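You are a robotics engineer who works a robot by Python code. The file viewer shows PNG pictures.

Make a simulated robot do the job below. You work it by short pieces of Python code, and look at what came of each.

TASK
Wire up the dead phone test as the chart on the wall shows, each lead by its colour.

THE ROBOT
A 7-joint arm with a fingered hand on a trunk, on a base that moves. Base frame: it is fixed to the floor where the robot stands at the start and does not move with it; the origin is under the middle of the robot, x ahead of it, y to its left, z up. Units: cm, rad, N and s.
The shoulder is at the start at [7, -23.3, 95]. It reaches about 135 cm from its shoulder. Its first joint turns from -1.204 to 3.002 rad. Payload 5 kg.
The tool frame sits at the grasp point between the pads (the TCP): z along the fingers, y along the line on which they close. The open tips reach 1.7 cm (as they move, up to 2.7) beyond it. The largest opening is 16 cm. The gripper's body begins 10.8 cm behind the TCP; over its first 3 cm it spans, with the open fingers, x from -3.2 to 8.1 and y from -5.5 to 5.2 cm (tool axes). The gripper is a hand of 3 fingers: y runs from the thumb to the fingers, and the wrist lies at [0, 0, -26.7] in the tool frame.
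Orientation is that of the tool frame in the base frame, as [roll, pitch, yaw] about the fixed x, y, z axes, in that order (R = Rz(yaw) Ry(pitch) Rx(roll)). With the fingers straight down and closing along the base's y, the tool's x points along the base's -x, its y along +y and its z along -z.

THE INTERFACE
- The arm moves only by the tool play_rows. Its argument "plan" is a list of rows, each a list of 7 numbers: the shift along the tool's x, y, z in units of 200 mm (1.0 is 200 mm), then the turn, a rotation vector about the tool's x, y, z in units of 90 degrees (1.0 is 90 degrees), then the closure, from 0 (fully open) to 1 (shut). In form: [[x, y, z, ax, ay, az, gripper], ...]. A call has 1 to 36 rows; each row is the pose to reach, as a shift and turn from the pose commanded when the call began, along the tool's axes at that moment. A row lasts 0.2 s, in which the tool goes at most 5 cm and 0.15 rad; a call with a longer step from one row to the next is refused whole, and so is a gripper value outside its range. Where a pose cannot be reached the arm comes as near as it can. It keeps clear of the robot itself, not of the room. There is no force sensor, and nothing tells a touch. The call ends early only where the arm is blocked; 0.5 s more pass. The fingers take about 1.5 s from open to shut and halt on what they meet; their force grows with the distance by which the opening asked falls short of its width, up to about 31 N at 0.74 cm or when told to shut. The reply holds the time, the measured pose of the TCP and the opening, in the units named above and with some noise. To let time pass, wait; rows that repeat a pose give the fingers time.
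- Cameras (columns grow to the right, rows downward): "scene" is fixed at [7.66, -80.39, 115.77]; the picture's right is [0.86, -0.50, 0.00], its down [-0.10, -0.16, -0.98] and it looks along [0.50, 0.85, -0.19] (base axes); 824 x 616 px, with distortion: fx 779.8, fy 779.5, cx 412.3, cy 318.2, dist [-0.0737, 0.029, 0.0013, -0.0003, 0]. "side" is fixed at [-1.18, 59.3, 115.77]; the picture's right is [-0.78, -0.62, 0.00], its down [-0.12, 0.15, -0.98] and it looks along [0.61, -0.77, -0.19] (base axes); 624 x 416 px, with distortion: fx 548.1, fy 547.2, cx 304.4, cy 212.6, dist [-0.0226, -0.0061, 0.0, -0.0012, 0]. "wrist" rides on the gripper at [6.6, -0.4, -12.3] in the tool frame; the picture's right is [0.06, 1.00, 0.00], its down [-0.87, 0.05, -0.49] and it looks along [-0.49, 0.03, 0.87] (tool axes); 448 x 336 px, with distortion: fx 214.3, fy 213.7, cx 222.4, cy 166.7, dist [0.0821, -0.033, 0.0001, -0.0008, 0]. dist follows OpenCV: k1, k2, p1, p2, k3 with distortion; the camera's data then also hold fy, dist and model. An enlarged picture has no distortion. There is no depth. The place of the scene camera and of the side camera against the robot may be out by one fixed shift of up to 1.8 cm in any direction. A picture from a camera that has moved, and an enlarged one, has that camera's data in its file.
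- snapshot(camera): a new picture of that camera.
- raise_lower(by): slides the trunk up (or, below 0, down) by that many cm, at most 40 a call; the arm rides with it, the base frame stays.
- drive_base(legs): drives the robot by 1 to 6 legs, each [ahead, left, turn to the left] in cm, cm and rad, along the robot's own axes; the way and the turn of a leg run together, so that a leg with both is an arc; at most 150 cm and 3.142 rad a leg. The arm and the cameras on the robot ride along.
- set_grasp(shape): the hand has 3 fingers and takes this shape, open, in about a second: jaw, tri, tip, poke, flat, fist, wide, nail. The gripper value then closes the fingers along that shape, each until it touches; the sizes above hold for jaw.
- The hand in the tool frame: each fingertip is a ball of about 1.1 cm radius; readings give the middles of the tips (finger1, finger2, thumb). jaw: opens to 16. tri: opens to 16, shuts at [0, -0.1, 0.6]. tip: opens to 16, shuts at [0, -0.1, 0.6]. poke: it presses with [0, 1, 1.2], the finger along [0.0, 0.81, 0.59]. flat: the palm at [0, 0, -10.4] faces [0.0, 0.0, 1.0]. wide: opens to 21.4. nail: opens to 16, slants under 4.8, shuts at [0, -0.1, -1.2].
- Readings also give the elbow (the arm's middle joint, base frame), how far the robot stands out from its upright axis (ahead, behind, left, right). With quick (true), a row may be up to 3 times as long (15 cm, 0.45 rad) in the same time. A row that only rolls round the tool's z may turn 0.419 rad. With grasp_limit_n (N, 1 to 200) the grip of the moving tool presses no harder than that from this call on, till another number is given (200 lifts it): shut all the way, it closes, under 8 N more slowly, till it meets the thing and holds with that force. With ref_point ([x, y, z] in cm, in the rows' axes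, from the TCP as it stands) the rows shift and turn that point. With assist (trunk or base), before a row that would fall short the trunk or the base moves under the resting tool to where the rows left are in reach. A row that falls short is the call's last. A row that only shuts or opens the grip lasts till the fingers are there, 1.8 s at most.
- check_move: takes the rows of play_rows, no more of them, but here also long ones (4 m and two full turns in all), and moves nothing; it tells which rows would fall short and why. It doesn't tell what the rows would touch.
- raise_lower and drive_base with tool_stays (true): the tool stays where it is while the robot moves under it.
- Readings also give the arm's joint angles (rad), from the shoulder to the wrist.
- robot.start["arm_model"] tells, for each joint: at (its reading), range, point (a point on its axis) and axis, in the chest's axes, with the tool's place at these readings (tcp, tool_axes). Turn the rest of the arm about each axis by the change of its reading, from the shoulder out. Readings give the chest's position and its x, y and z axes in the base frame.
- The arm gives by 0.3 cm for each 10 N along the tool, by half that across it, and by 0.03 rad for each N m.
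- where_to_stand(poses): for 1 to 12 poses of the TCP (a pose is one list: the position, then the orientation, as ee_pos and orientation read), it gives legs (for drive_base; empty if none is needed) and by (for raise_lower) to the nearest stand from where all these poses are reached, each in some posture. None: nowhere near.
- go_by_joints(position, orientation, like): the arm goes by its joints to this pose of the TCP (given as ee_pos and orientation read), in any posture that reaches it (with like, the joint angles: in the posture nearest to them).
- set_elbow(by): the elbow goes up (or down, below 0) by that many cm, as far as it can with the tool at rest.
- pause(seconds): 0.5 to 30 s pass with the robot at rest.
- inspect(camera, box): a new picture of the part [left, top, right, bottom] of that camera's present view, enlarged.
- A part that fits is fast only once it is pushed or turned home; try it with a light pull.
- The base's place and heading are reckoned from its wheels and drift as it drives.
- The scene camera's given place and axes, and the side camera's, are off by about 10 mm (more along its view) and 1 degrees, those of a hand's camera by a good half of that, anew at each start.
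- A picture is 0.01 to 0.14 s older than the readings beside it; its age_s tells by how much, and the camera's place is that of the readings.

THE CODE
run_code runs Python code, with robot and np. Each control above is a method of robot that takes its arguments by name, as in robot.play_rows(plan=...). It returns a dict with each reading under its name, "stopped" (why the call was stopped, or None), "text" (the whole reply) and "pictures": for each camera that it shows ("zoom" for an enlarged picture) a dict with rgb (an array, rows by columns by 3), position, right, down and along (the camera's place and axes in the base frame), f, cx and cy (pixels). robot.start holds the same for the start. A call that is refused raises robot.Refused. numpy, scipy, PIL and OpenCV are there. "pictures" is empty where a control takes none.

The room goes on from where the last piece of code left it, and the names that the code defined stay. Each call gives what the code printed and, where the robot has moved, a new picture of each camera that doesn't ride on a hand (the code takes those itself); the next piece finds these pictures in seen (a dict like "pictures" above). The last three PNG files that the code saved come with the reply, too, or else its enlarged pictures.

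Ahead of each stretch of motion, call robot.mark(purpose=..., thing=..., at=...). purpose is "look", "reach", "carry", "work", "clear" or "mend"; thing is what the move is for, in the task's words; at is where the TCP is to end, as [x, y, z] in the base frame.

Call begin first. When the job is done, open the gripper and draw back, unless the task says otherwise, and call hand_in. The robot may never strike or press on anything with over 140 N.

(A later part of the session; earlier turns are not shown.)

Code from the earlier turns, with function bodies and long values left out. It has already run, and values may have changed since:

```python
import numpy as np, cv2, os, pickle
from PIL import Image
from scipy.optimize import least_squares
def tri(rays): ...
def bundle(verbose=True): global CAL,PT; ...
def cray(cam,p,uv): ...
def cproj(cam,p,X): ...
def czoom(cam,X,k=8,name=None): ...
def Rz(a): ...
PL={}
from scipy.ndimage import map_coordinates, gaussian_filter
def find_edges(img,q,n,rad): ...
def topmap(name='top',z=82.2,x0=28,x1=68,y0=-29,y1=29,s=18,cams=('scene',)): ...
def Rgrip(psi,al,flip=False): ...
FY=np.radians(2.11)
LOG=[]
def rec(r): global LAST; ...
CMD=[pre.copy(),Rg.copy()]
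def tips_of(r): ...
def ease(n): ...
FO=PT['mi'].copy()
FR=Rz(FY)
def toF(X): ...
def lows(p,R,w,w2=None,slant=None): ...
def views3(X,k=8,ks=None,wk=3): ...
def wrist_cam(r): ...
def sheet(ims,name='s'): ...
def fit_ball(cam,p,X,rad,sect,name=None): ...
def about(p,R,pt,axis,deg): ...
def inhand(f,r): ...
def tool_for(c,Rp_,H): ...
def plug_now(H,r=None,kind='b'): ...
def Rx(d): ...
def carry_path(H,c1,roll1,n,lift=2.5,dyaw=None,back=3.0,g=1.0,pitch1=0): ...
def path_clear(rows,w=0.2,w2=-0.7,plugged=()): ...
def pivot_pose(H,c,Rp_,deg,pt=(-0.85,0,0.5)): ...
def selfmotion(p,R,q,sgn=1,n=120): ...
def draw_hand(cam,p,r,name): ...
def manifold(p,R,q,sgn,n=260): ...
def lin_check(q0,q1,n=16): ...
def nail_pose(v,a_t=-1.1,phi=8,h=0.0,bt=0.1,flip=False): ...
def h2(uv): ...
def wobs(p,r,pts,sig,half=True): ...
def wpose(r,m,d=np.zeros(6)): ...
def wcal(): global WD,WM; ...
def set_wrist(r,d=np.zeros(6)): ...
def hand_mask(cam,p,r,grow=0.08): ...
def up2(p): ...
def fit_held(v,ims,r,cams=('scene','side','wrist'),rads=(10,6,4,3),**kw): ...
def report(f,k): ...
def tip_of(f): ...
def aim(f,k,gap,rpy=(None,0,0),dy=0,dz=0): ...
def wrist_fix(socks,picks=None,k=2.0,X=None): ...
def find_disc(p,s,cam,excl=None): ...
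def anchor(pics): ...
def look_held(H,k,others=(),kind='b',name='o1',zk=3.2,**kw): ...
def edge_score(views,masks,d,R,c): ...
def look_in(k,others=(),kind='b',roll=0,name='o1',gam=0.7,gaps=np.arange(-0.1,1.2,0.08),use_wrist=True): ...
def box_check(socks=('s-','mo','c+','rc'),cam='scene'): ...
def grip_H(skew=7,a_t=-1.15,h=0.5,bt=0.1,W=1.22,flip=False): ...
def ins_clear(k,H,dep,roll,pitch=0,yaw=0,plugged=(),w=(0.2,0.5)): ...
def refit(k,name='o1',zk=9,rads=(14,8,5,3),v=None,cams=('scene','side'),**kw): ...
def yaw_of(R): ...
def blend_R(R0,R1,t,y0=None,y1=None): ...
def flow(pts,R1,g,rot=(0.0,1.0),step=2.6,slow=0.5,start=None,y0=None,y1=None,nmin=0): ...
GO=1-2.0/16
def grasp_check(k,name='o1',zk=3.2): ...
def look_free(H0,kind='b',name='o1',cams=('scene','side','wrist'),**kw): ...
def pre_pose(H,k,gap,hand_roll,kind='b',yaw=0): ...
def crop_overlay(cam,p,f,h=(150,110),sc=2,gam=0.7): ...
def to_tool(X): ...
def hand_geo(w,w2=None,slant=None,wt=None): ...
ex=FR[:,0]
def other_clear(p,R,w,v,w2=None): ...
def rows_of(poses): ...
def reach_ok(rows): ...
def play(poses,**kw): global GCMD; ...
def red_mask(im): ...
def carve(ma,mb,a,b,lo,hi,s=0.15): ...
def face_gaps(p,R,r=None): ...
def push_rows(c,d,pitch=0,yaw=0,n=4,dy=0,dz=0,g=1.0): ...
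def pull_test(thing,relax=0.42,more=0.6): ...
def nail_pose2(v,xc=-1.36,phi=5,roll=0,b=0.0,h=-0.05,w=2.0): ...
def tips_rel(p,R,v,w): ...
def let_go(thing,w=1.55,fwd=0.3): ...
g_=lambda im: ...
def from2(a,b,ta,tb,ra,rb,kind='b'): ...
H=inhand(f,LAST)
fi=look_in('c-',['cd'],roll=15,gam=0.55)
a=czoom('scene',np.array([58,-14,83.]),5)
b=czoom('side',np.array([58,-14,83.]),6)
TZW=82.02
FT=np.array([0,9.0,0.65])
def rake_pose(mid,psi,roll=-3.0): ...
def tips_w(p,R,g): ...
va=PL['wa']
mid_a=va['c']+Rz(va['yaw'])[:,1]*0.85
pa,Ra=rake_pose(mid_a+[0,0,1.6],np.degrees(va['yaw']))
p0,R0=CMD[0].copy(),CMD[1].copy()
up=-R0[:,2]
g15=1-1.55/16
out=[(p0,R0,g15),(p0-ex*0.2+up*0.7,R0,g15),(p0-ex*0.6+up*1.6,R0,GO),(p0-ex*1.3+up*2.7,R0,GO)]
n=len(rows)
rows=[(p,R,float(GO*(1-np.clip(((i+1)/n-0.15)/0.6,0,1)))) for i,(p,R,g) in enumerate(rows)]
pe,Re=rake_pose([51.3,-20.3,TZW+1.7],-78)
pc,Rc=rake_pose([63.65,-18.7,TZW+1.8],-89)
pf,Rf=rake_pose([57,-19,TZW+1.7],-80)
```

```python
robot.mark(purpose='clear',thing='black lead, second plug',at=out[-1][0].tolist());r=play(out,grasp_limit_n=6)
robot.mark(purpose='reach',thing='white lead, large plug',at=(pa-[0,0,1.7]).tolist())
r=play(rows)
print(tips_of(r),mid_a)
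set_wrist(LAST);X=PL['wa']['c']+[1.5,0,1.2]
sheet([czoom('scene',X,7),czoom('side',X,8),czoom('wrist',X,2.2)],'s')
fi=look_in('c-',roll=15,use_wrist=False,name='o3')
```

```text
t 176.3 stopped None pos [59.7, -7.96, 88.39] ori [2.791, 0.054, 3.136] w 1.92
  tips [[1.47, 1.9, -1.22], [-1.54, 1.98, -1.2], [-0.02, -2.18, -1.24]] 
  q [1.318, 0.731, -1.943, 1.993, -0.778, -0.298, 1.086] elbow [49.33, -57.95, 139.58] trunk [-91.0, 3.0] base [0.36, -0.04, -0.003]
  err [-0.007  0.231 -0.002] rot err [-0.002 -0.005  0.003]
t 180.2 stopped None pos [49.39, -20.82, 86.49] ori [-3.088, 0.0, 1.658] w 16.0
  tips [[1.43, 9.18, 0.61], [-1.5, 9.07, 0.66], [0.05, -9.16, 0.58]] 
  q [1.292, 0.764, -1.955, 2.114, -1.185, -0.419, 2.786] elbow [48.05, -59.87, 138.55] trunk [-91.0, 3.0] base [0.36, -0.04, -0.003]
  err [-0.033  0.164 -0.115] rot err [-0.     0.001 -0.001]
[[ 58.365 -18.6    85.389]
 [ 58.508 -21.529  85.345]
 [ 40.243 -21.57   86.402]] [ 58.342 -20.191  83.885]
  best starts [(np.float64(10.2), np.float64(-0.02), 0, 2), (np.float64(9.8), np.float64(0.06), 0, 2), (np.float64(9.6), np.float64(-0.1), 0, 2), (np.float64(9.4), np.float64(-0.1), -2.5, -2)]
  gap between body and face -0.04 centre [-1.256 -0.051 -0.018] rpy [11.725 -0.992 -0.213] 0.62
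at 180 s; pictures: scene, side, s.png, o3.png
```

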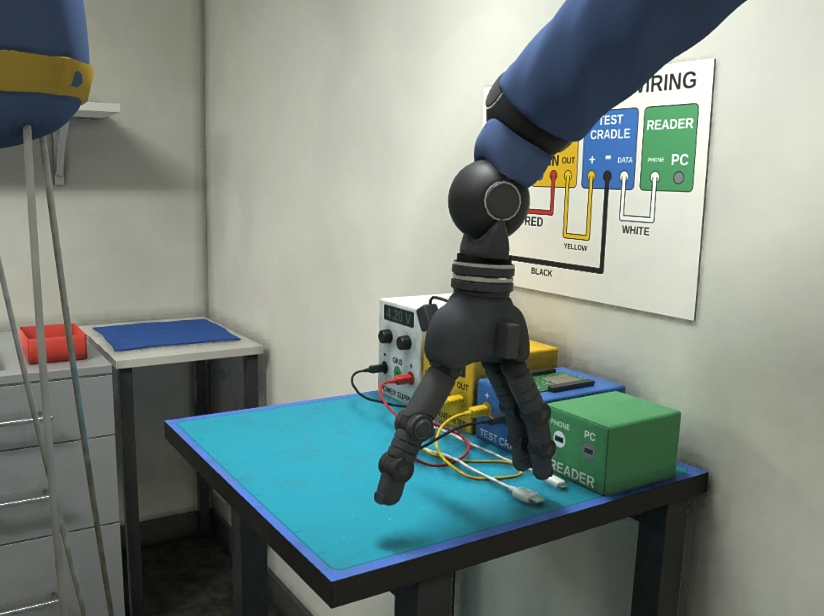

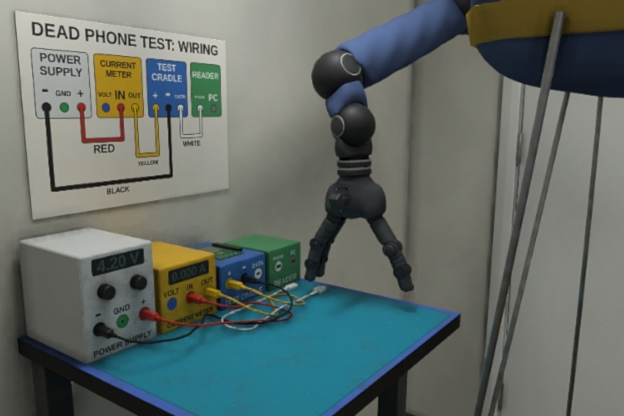

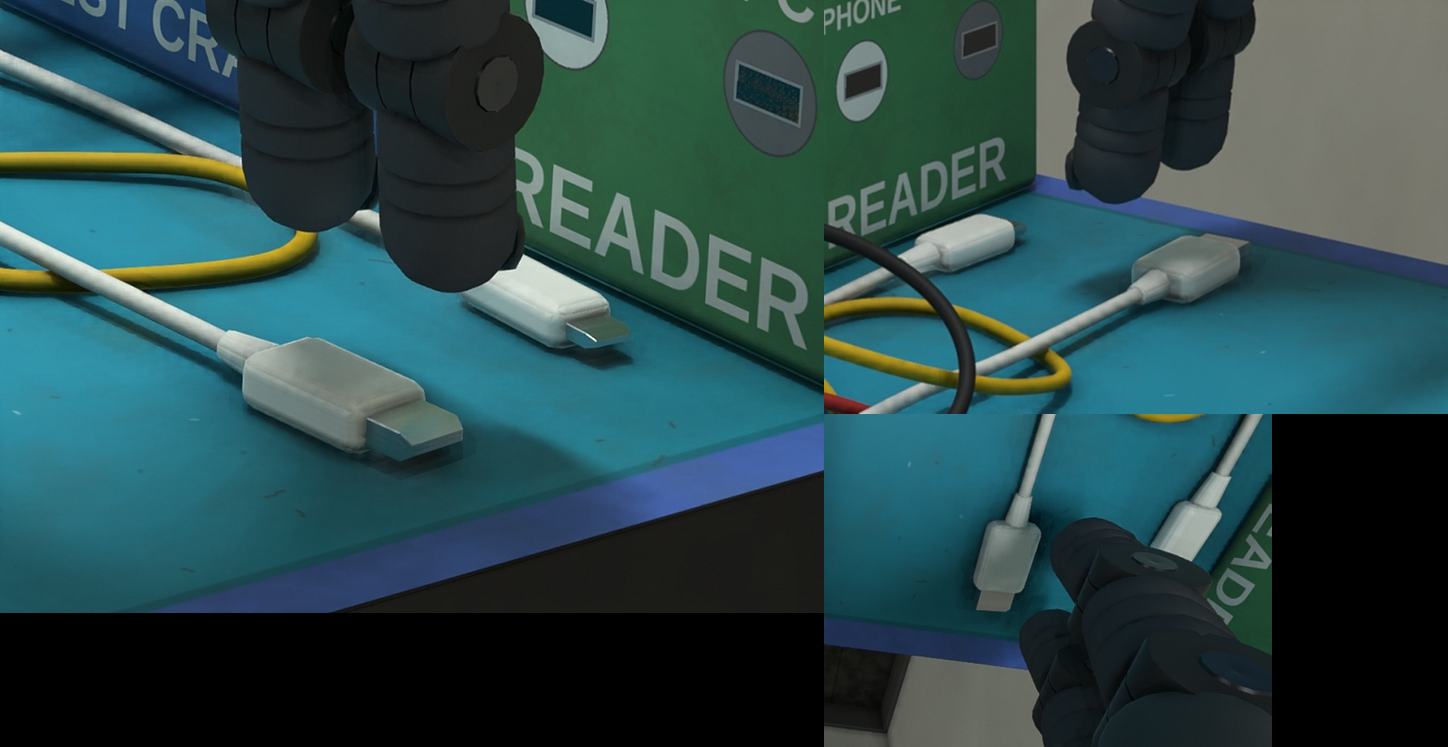

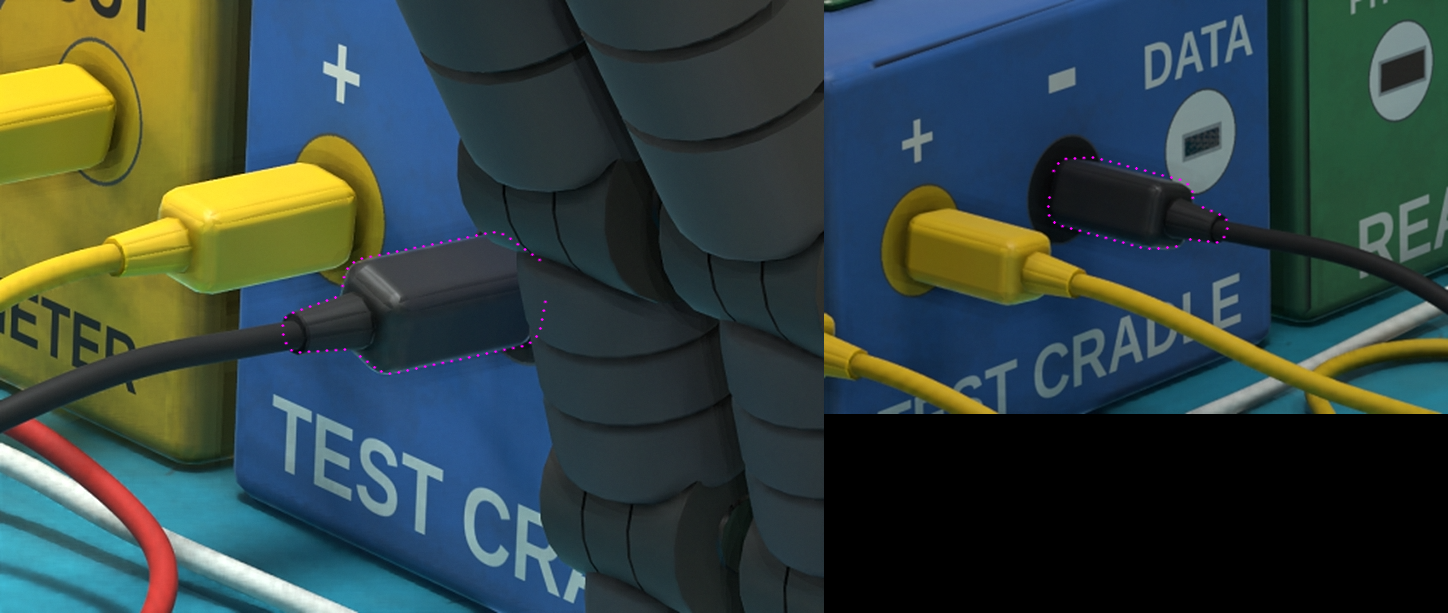

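```python
def ball_pos(i,sects=(((20,160),),((20,120),)),k=10,tag='b'):
    X=tips_of(LAST)[i];rays=[];ims=[]
    for cam,sect in zip(('scene','side'),sects):
        p=czoom(cam,X,k);img=gaussian_filter(np.sqrt(p['rgb'].astype(float))*16,(1,1,0));u=cproj(cam,p,X)[0]
        rad=1.03*np.linalg.norm(cproj(cam,p,X+CAL[cam][0][:,0])[0]-u);an=np.radians(np.concatenate([np.arange(a,b,3) for a,b in sect]));n=np.c_[np.cos(an),np.sin(an)]
        for rr in(18,8,4):
            e,g=find_edges(img,u+rad*n,n,rr);ok=g>2
            u=least_squares(lambda c:np.linalg.norm(e[ok]-c,axis=1)-rad,u,loss='cauchy',f_scale=1.0).x
        rays.append(cray(cam,p,u));im=p['rgb'].copy()
        for q in u+rad*np.c_[np.cos(np.arange(0,6.28,0.1)),np.sin(np.arange(0,6.28,0.1))]: cv2.circle(im,tuple(np.round(q*16).astype(int)),12,(255,0,255),-1,cv2.LINE_AA,4)
        c=np.round(u).astype(int);ims.append(np.clip(255*(im[max(c[1]-150,0):c[1]+150,max(c[0]-170,0):c[0]+170]/255.)**0.7,0,255).astype(np.uint8))
    t=tri(rays);t=t[0] if isinstance(t,tuple) else t;print('ball',i,t,'minus reading',t-X);return t,np.hstack(ims)
b0,i0=ball_pos(0,(((60,180),),((0,110),)));b1,i1=ball_pos(1,(((60,180),),((0,110),)))
Image.fromarray(np.vstack([i0,i1])).resize((1360,1200),Image.LANCZOS).save('s.png')
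```

```text
ball 0 [ 58.257 -18.576  85.448] minus reading [-0.107  0.024  0.059]
ball 1 [ 58.52  -21.601  85.481] minus reading [ 0.012 -0.073  0.136]
at 180 s; pictures: s.png
```

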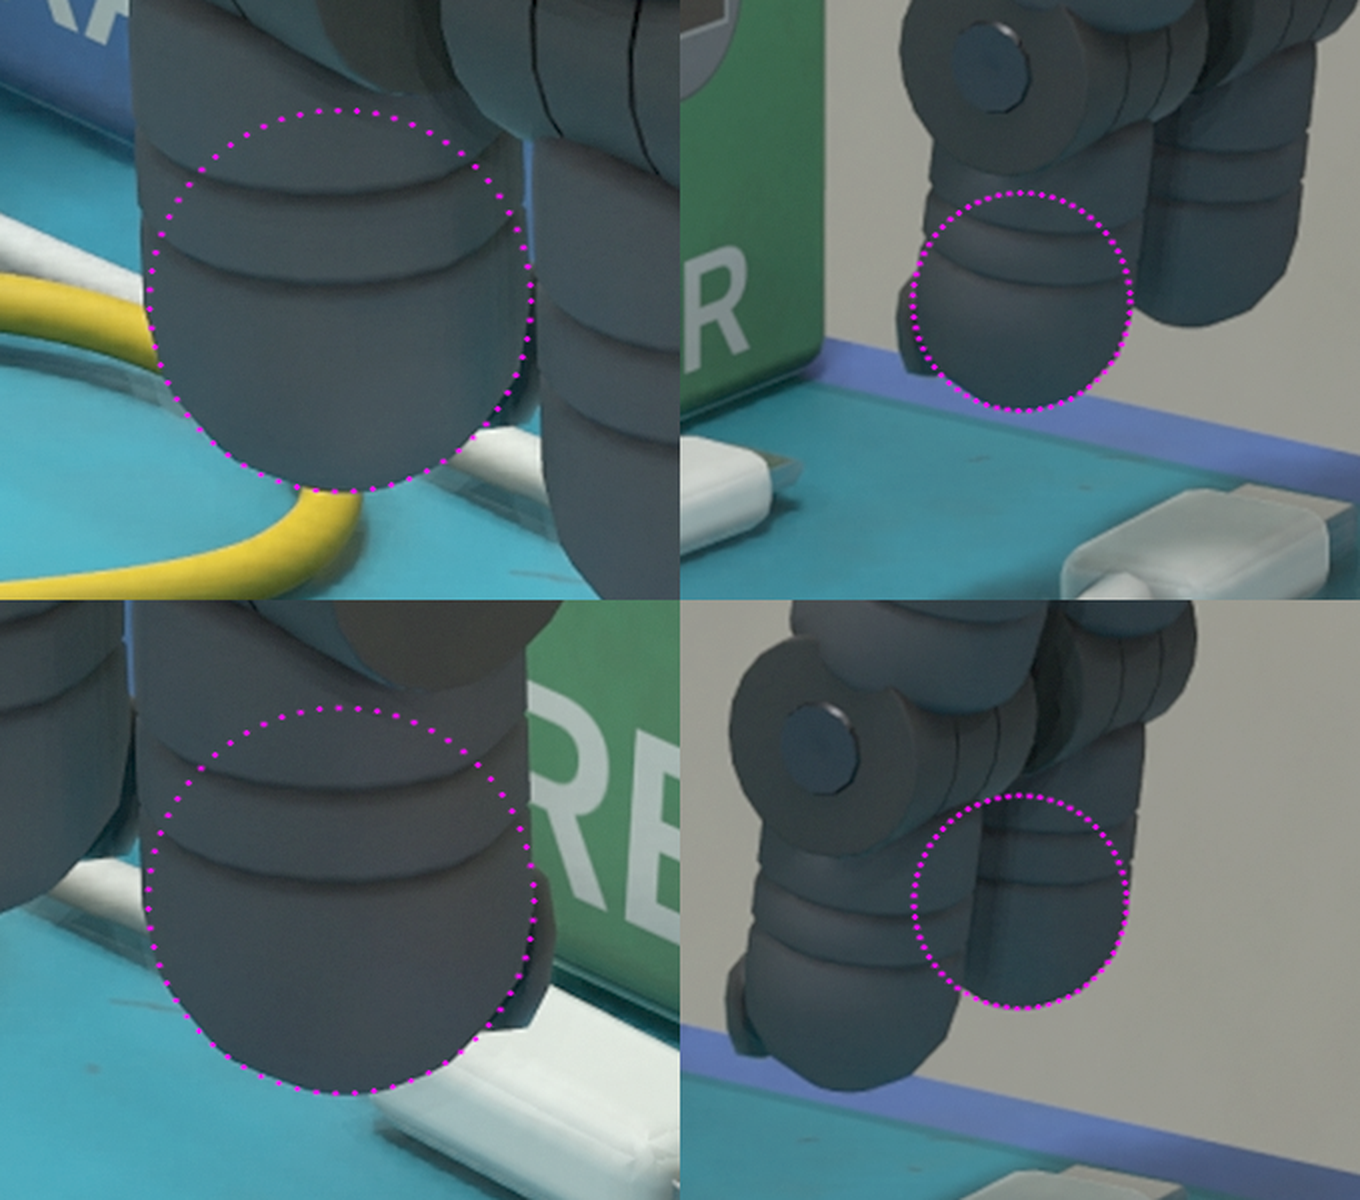

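```python
def stroke(m0,m1,psi0,psi1,n,mid=None):
    out=[]
    for s in ease(n):
        m=m0+(m1-m0)*s if mid is None else (1-s)**2*m0+2*s*(1-s)*mid+s*s*m1
        out.append(rake_pose(m,psi0+(psi1-psi0)*s)+(0.0,))
    return out
off=np.array([0.05,0.1,-0.02]);psi_a=np.degrees(va['yaw'])
m0=mid_a-off+[0,0,-0.2];m1=np.array([51.3,-20.0,m0[2]])
rows=[rake_pose(m0+[0,0,z],psi_a)+(0.0,) for z in (1.0,0.4,0.0)]+stroke(m0,m1,psi_a,-86,9)
robot.mark(purpose='work',thing='white lead, slide large plug aside',at=rows[-1][0].tolist())
r=play(rows);print(tips_of(r))
set_wrist(LAST);X=m1+[1.0,1.0,-0.7]
sheet([czoom('scene',X,6),czoom('side',X,7),czoom('wrist',X,2.0)],'s')
```

```text
t 183.0 stopped None pos [42.4, -20.52, 84.85] ori [-3.095, -0.001, 1.64] w 16.0
  tips [[1.43, 9.18, 0.61], [-1.5, 9.04, 0.72], [0.05, -9.16, 0.58]] 
  q [1.23, 0.773, -1.998, 2.206, -1.164, -0.543, 2.869] elbow [46.51, -59.67, 136.07] trunk [-91.0, 3.0] base [0.36, -0.04, -0.003]
  err [0.032 0.105 0.025] rot err [ 0.001 -0.006 -0.001]
[[ 51.421 -18.46   83.815]
 [ 51.479 -21.393  83.708]
 [ 33.241 -21.105  84.697]]
at 183 s; pictures: scene, side, s.png
```

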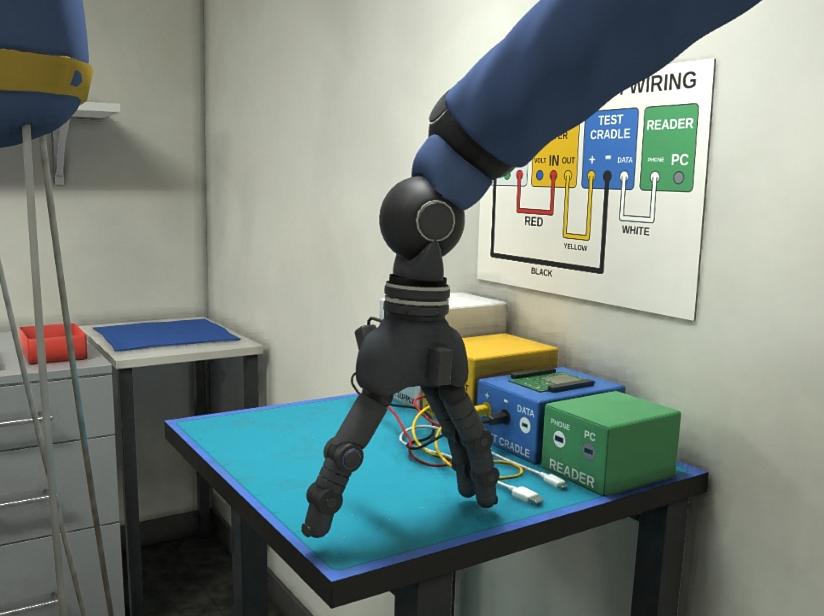

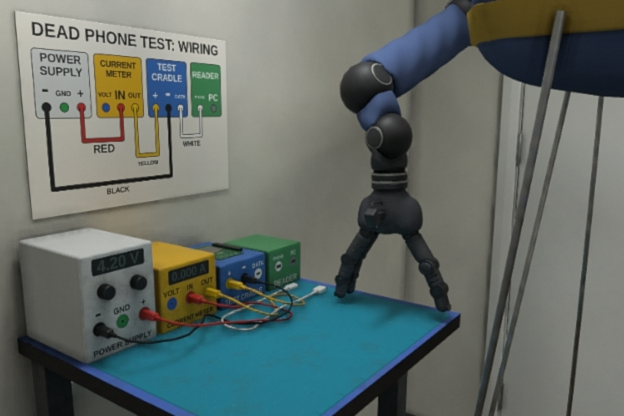

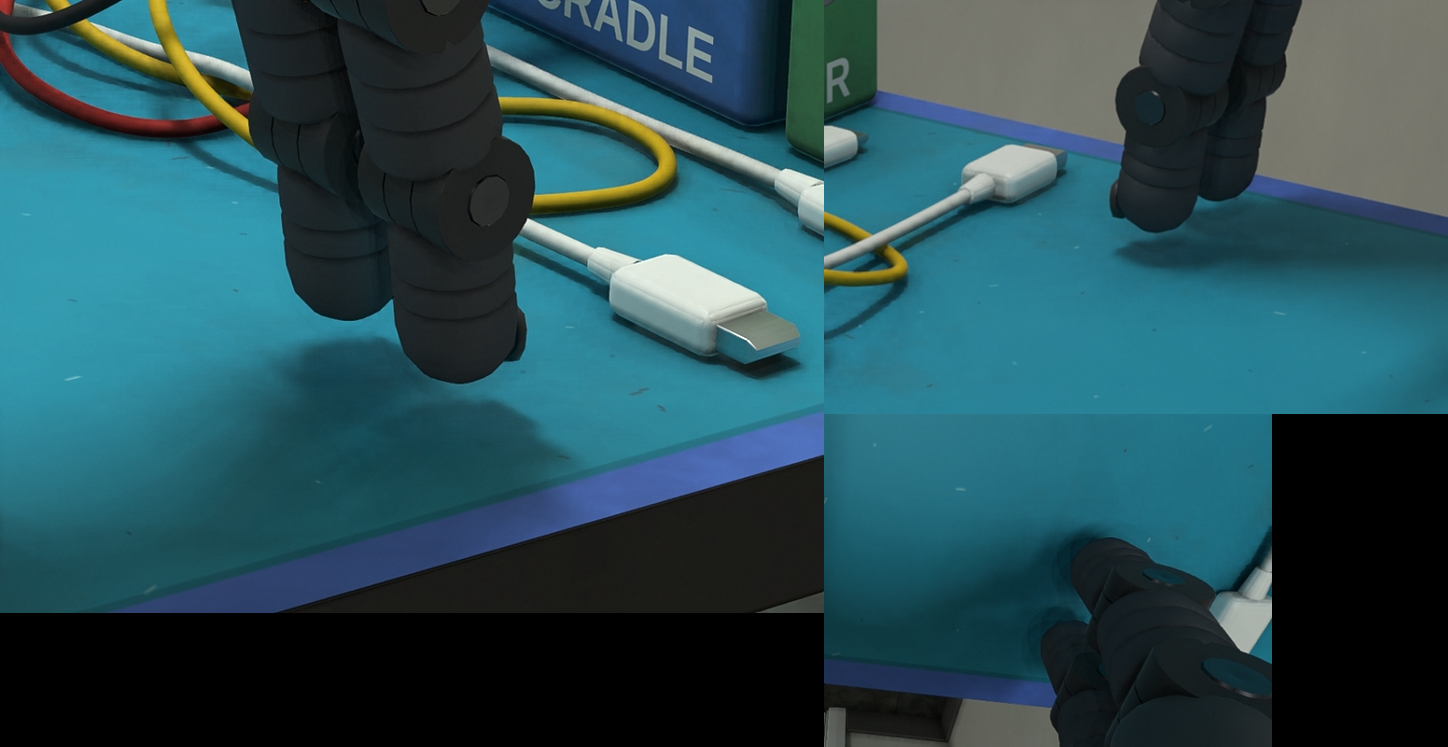

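```python
refit('wa','o1',prior=(1,1,0.1,0.03,0.05,0.3))
b0,i0=ball_pos(0,(((60,180),),((0,110),)));b1,i1=ball_pos(1,(((60,180),),((0,110),)))
Image.fromarray(np.vstack([i0,i1])).save('s.png')
```

```text
wa [ 57.464 -20.268  82.484] moved [-0.031 -0.002  0.023] rpy [  0.056   0.344 -84.956] 0.48
ball 0 [ 51.337 -18.416  83.783] minus reading [-0.084  0.045 -0.032]
ball 1 [ 51.504 -21.45   83.775] minus reading [ 0.025 -0.057  0.067]
at 183 s; pictures: o1.png, s.png
```

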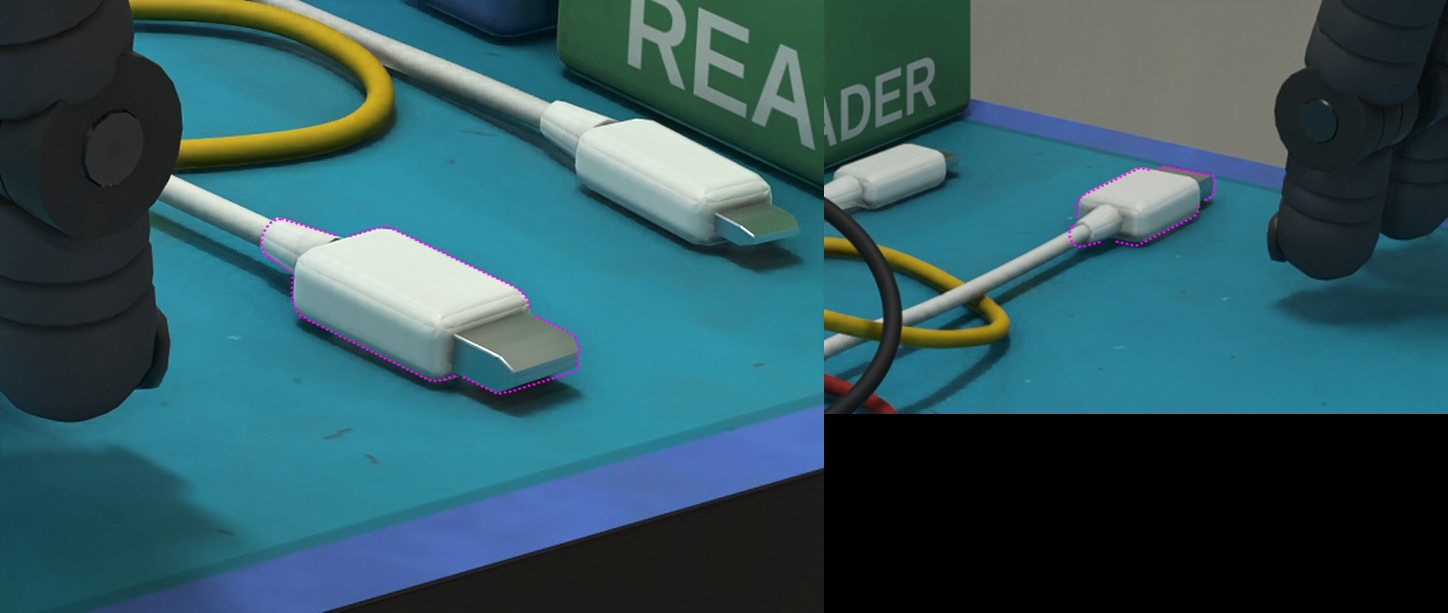

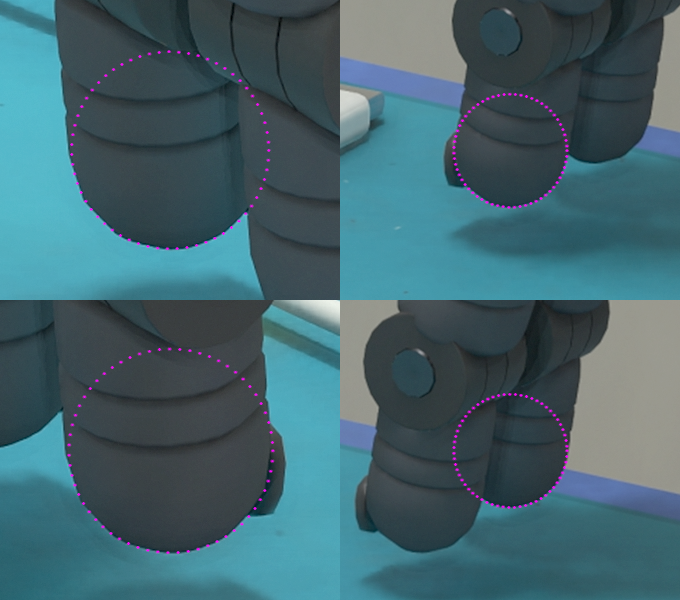

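```python
va=PL['wa'];off=np.array([0.08,0.08,0.04])
mcur=CMD[0]+CMD[1]@FT
m0=va['c']+Rz(va['yaw'])@np.array([-0.85,2.3,0]);m0[2]=82.04+1.03+0.13;m0=m0-off
m1=np.array([52.1,-18.7,m0[2]])
p_end,R_end=rake_pose(m0,-84)
d=p_end-m0
rows=flow([mcur+d+[1.0,0,2.0],m0+d+[-1,0,3.2],m0+d+[0,0,2.0],p_end],R_end,0.0,step=2.0)
for p,R,g in rows: print((p+R@FT).round(2),end=' ')
rows+=stroke(m0,m1,-84,-76,10)
robot.mark(purpose='mend',thing='white lead, push large plug aside',at=rows[-1][0].tolist())
r=play(rows);print(tips_of(r))
set_wrist(LAST);X=m1+[0,1.0,-0.5]
sheet([czoom('scene',X,6),czoom('side',X,7),czoom('wrist',X,2.0)],'s')
```

```text
[ 51.64 -20.04  84.22] [ 52.6  -20.06  85.03] [ 54.15 -19.96  85.64] [ 56.02 -19.75  85.91] [ 57.89 -19.53  85.82] [ 59.29 -19.38  85.  ] [ 59.58 -19.33  83.79] [ 59.6  -19.3   83.16] t 187.0 stopped None pos [43.41, -20.72, 84.38] ori [-3.089, 0.0, 1.814] w 16.0
  tips [[1.43, 9.18, 0.61], [-1.5, 9.1, 0.55], [0.05, -9.16, 0.58]] 
  q [1.248, 0.763, -2.016, 2.183, -1.155, -0.527, 2.686] elbow [47.42, -59.63, 136.41] trunk [-91.0, 3.0] base [0.36, -0.04, -0.003]
  err [-0.002  0.146  0.1  ] rot err [-0.     0.    -0.001]
[[ 51.932 -17.132  83.288]
 [ 52.563 -19.994  83.352]
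 [ 34.49  -22.882  84.282]]
at 187 s; pictures: scene, side, s.png
```

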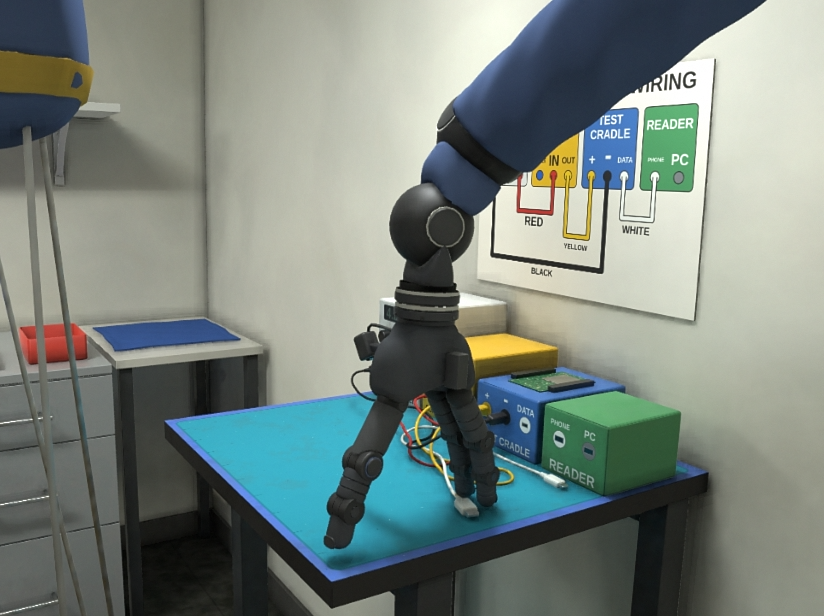

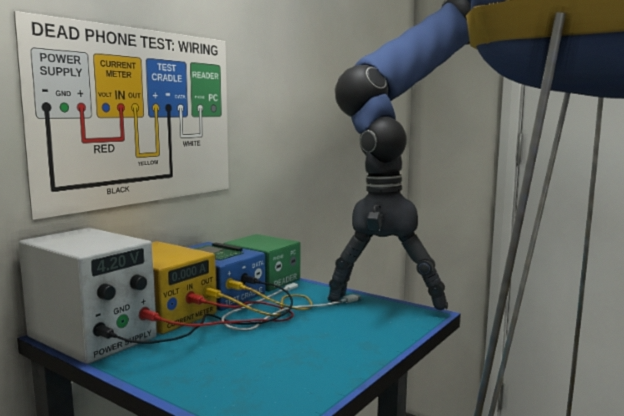

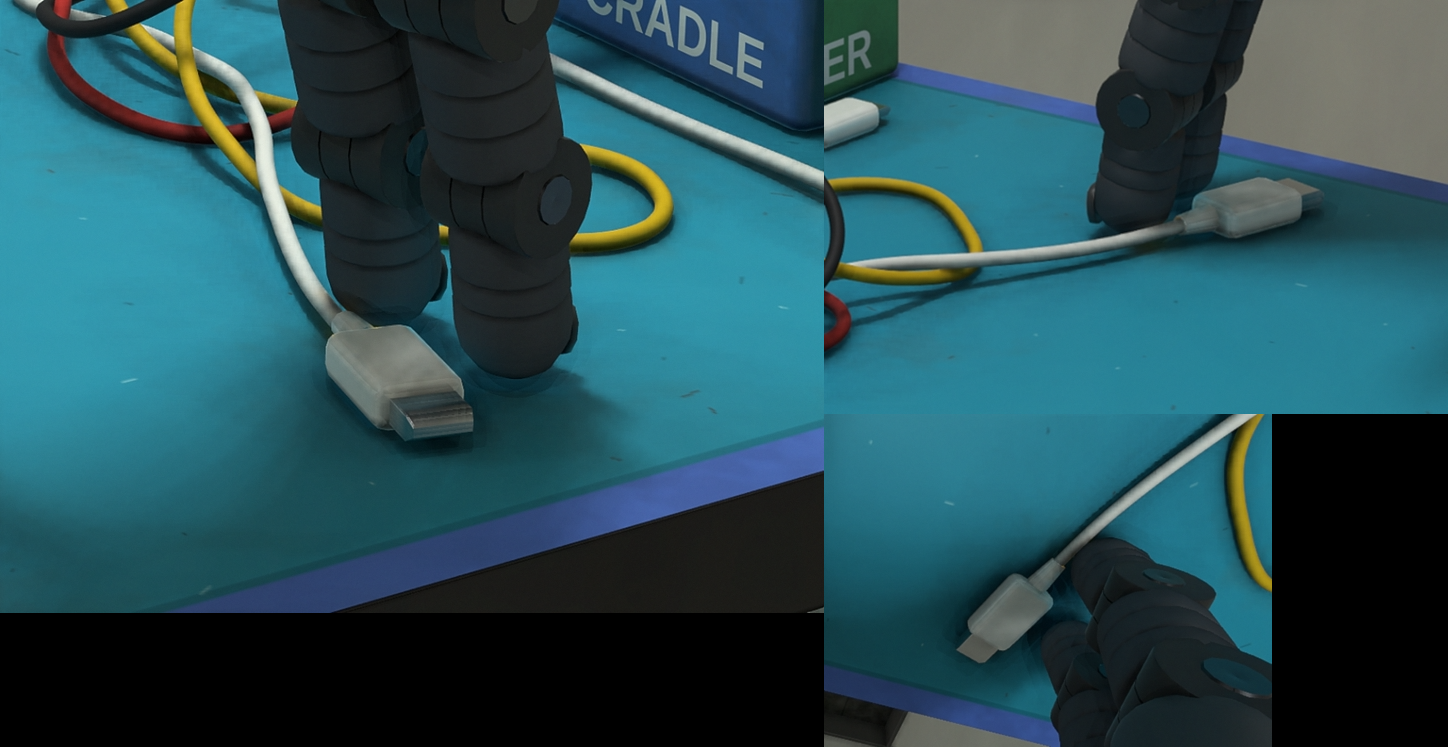

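```python
refit('wc','o1',prior=(1,1,0.1,0.03,0.05,0.3))
X=np.array([61.5,-13,82.3]);a=czoom('scene',X,8);b=czoom('side',X,8)
def ground_grid(cam,p,z,xs,ys):
    im=p['rgb'].copy()
    for x in xs:
        for y in ys:
            u=cproj(cam,p,np.array([x,y,z]))[0]
            if 0<u[0]<im.shape[1] and 0<u[1]<im.shape[0]: cv2.circle(im,tuple(np.round(u*16).astype(int)),20,(255,0,255),-1,cv2.LINE_AA,4)
    return im
def white_line(cam,p,y,z,x0=61,x1=64.3):
    xs=np.arange(x0,x1,0.02);u=cproj(cam,p,np.c_[xs,0*xs+y,0*xs+z]);c=np.stack([map_coordinates(p['rgb'][...,i].astype(float),[u[:,1],u[:,0]],order=1) for i in range(3)],1)
    m=(c[:,0]>0.72*c[:,1])&(c[:,2]>0.72*c[:,1])&(c[:,0]>70);return (xs[m].min(),xs[m].max()) if m.any() else None
for y in(-16,-15,-14,-13,-12,-11):
    print(y,'face x %.2f'%(FO[0]-(y-FO[1])*np.tan(FY if abs(FY)<1 else np.radians(FY))),[(z,np.round(white_line('scene',a,y,z),2),np.round(white_line('side',b,y,z) or (0,0),2)) for z in(82.23,82.4)])
sheet([a,b,np.zeros((1,1,3),np.uint8)],'s')
```

```text
wc [ 62.956 -18.667  82.419] moved [ 0.008  0.007 -0.001] rpy [ -3.627   0.172 -91.062] 0.47
-16 face x 64.74 [(82.23, array([63.06, 63.92]), array([63.08, 63.64])), (82.4, array([62.74, 63.54]), array([62.94, 63.36]))]
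-15 face x 64.70 [(82.23, array([62.94, 63.56]), array([62.98, 63.52])), (82.4, array([62.6 , 63.24]), array([62.7 , 63.24]))]
-14 face x 64.66 [(82.23, array([62.82, 63.44]), array([62.88, 63.4 ])), (82.4, array([62.5, 63.1]), array([62.58, 63.12]))]
-13 face x 64.63 [(82.23, array([62.7 , 63.28]), array([62.74, 63.26])), (82.4, array([62.36, 62.94]), array([62.46, 62.98]))]
-12 face x 64.59 [(82.23, array([62.58, 63.16]), array([62.6 , 63.82])), (82.4, array([62.24, 62.82]), array([62.32, 62.86]))]
-11 face x 64.55 [(82.23, array([62.48, 63.06]), array([62.96, 63.1 ])), (82.4, array([62.16, 62.72]), array([61.16, 61.24]))]
at 187 s; pictures: o1.png, s.png
```

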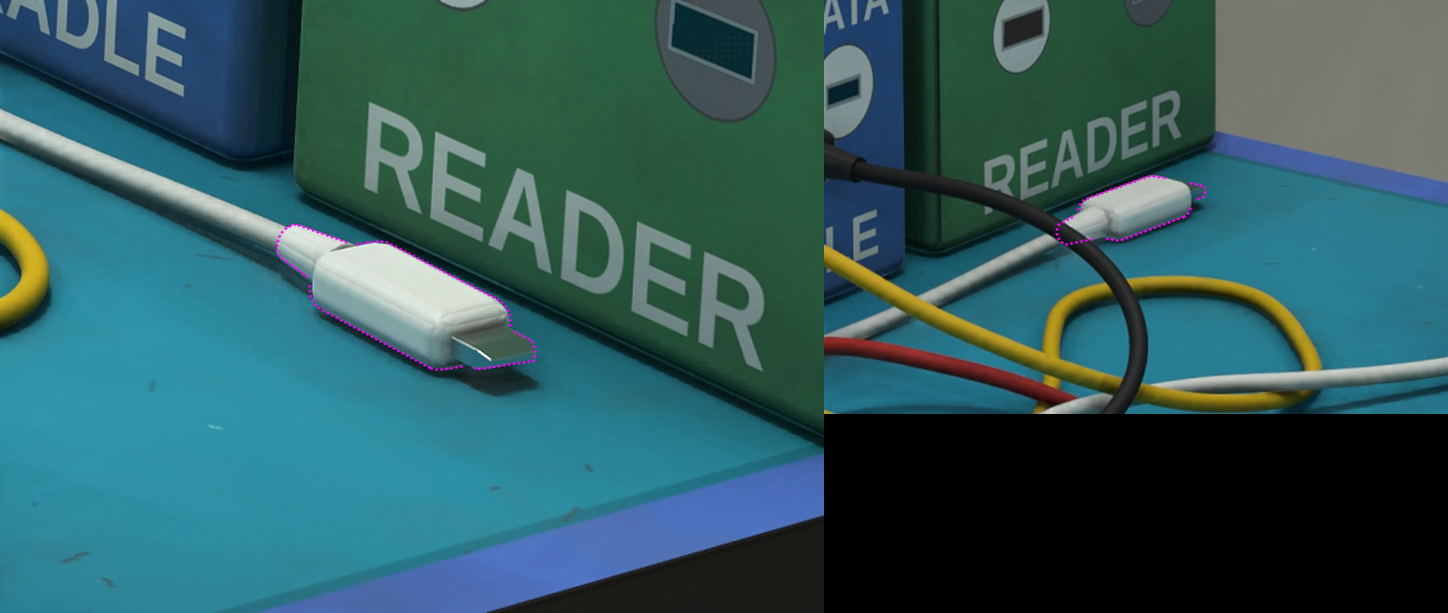

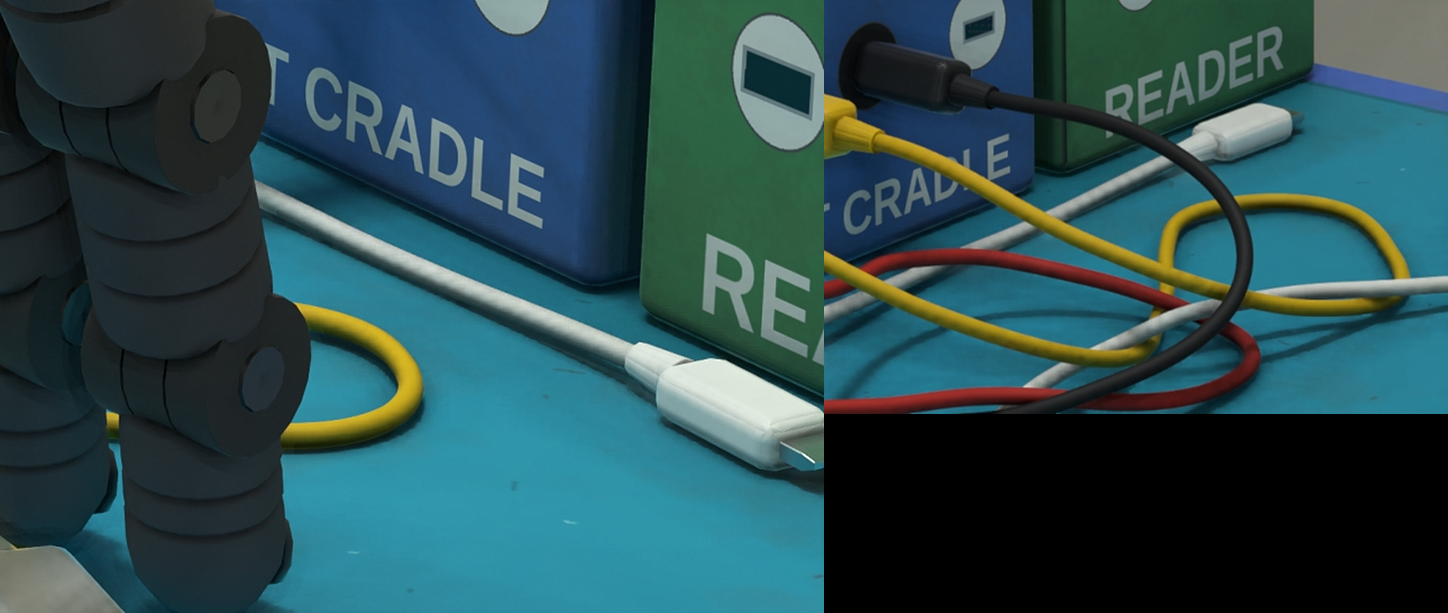

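```python
def faceP(dist,y,z):
    """point at base y, `dist` in front of the faces"""
    return np.array([FO[0]-(y-FO[1])*FR[1,0]/FR[0,0]-dist/FR[0,0],y,z])
mcur=CMD[0]+CMD[1]@FT;off=np.array([0.12,0.1,0.04])
mh=faceP(1.11+0.3,-12.4,84.5)-off
p_end,R_end=rake_pose(mh,-85);d=p_end-mh
rows=flow([CMD[0]+[0.6,0,2.4],np.array([58,-15.5,86.3])+d,mh+d+[-0.3,0,2.0],p_end],R_end,0.0,step=2.2,rot=(0.1,0.8))
for p,R,g in rows: print((p+R@FT).round(2),end=' ')
if reach_ok(rows):
    robot.mark(purpose='reach',thing='white lead, behind the small plug',at=(p_end-[0,0,1.2]).tolist())
    r=play(rows)
    b0,i0=ball_pos(0,(((70,180),),((0,110),)));b1,i1=ball_pos(1,(((60,180),),((0,110),)))
    print(toF(b0),toF(b1),'cmd mid',CMD[0]+CMD[1]@FT,(b0+b1)/2-(CMD[0]+CMD[1]@FT))
    Image.fromarray(np.vstack([i0,i1])).save('s2.png')
    set_wrist(LAST);X=mh+[0,-1,-1]
    sheet([czoom('scene',X,7),czoom('side',X,8),czoom('wrist',X,2.0)],'s')
```

```text
[ 52.3  -18.65  83.74] [ 52.98 -18.41  84.68] [ 54.2  -17.72  85.44] [ 55.73 -16.75  85.88] [ 57.41 -15.67  86.11] [ 59.13 -14.62  86.25] [ 60.76 -13.69  86.23] [ 62.13 -12.97  85.85] [ 62.9  -12.55  85.05] [ 63.07 -12.5   84.46] t 189.7 stopped None pos [54.07, -13.06, 85.34] ori [-3.089, 0.0, 1.662] w 16.0
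  tips [[1.43, 9.18, 0.61], [-1.5, 9.1, 0.55], [0.05, -9.16, 0.58]] 
  q [1.288, 0.6, -1.927, 1.986, -1.199, -0.372, 2.833] elbow [53.22, -52.07, 137.14] trunk [-91.0, 3.0] base [0.36, -0.04, -0.003]
  err [-0.085  0.22  -0.24 ] rot err [-0.     0.     0.004]
ball 0 [ 62.972 -10.827  84.238] minus reading [-0.065 -0.023 -0.01 ]
ball 1 [ 63.24  -13.787  84.151] minus reading [ 0.012 -0.059 -0.161]
[ -1.575 -15.917  -2.287] [ -1.416 -18.885  -2.374] cmd mid [ 63.075 -12.5    84.46 ] [ 0.031  0.193 -0.266]
at 190 s; pictures: scene, side, s2.png, s.png
```

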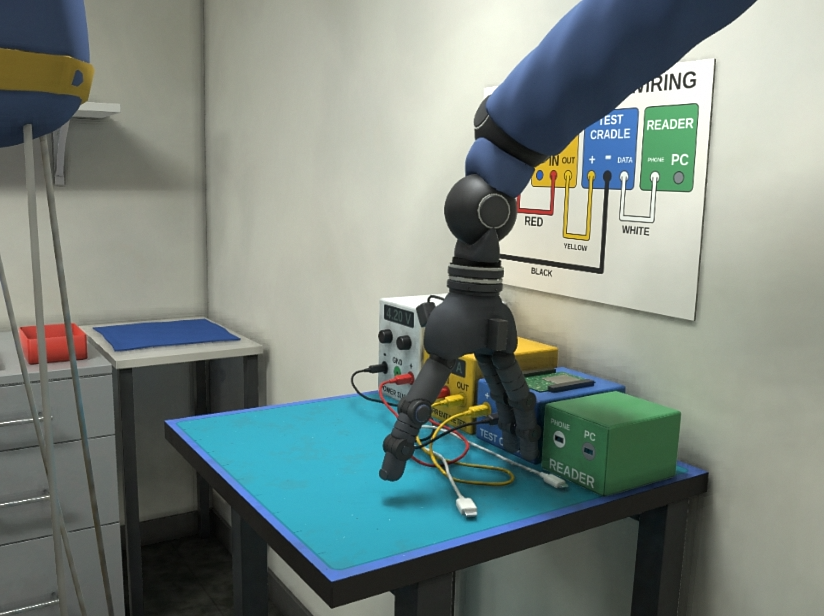

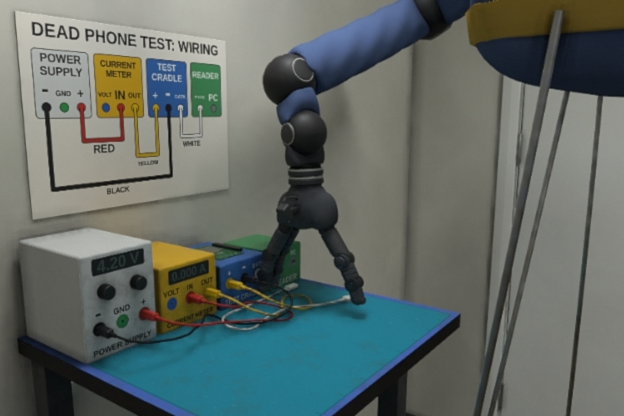

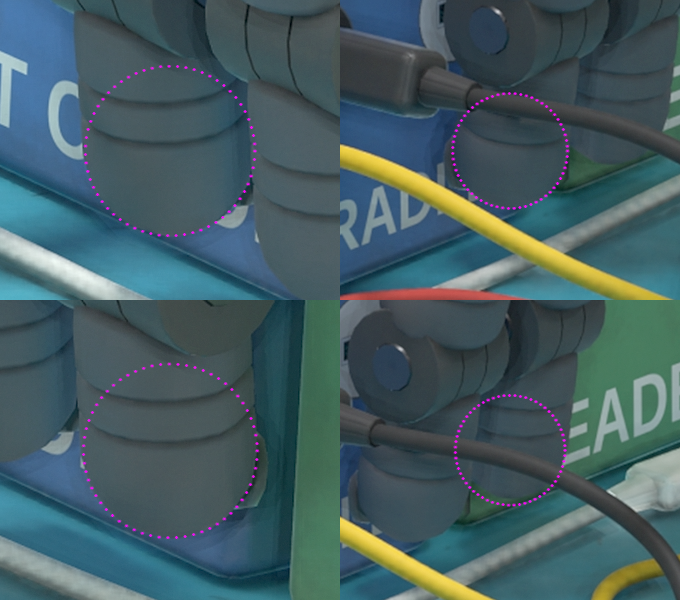

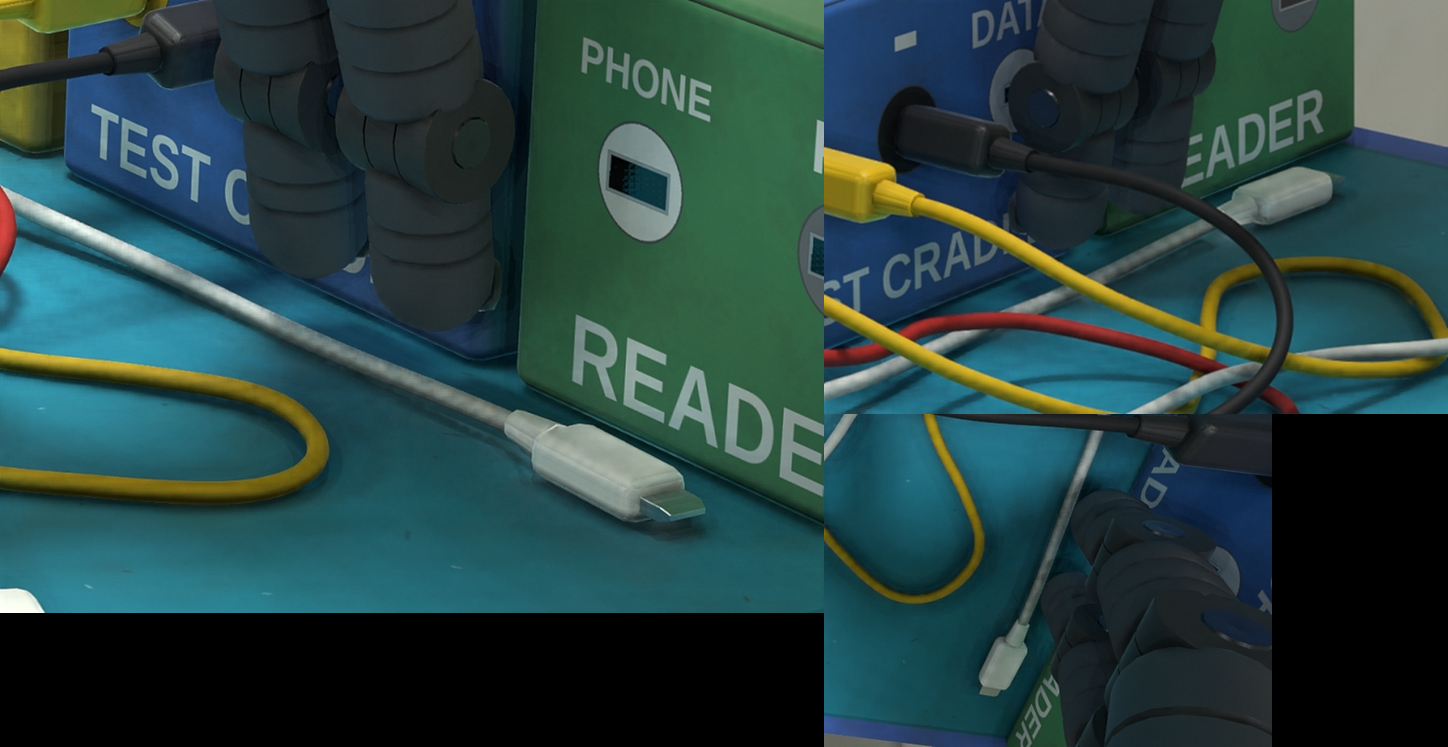

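```python
p0,R0=CMD[0].copy(),CMD[1].copy()
rows=[(p0+ex*0.3+[0,0,-0.3],R0,0.0),(p0+ex*0.42+[0,0,-0.7],R0,0.0),(p0+ex*0.42+[0,0,-1.08],R0,0.0)]
r=play(rows)
b0,i0=ball_pos(0,(((70,180),),((0,110),)));b1,i1=ball_pos(1,(((60,180),),((0,110),)))
print(toF(b0),toF(b1),'cmd mid',CMD[0]+CMD[1]@FT,(b0+b1)/2-(CMD[0]+CMD[1]@FT))
Image.fromarray(np.vstack([i0,i1])).save('s2.png')
set_wrist(LAST);X=(b0+b1)/2+[0,-1,-0.5]
sheet([czoom('scene',X,9),czoom('side',X,9),czoom('wrist',X,2.5)],'s')
```

```text
t 190.8 stopped None pos [54.55, -13.14, 84.33] ori [-3.09, -0.001, 1.663] w 16.0
  tips [[1.43, 9.18, 0.61], [-1.5, 9.1, 0.55], [0.05, -9.16, 0.58]] 
  q [1.276, 0.599, -1.929, 1.963, -1.185, -0.377, 2.808] elbow [52.85, -52.06, 136.71] trunk [-91.0, 3.0] base [0.36, -0.04, -0.003]
  err [-0.025  0.125 -0.17 ] rot err [ 0.001 -0.001  0.005]
ball 0 [ 63.413 -10.897  83.18 ] minus reading [-0.103 -0.023 -0.069]
ball 1 [ 63.671 -13.873  83.134] minus reading [-0.038 -0.074 -0.175]
[ -1.137 -16.003  -3.345] [ -0.989 -18.986  -3.39 ] cmd mid [ 63.495 -12.485  83.38 ] [ 0.047  0.1   -0.223]
at 191 s; pictures: scene, side, s2.png, s.png
```

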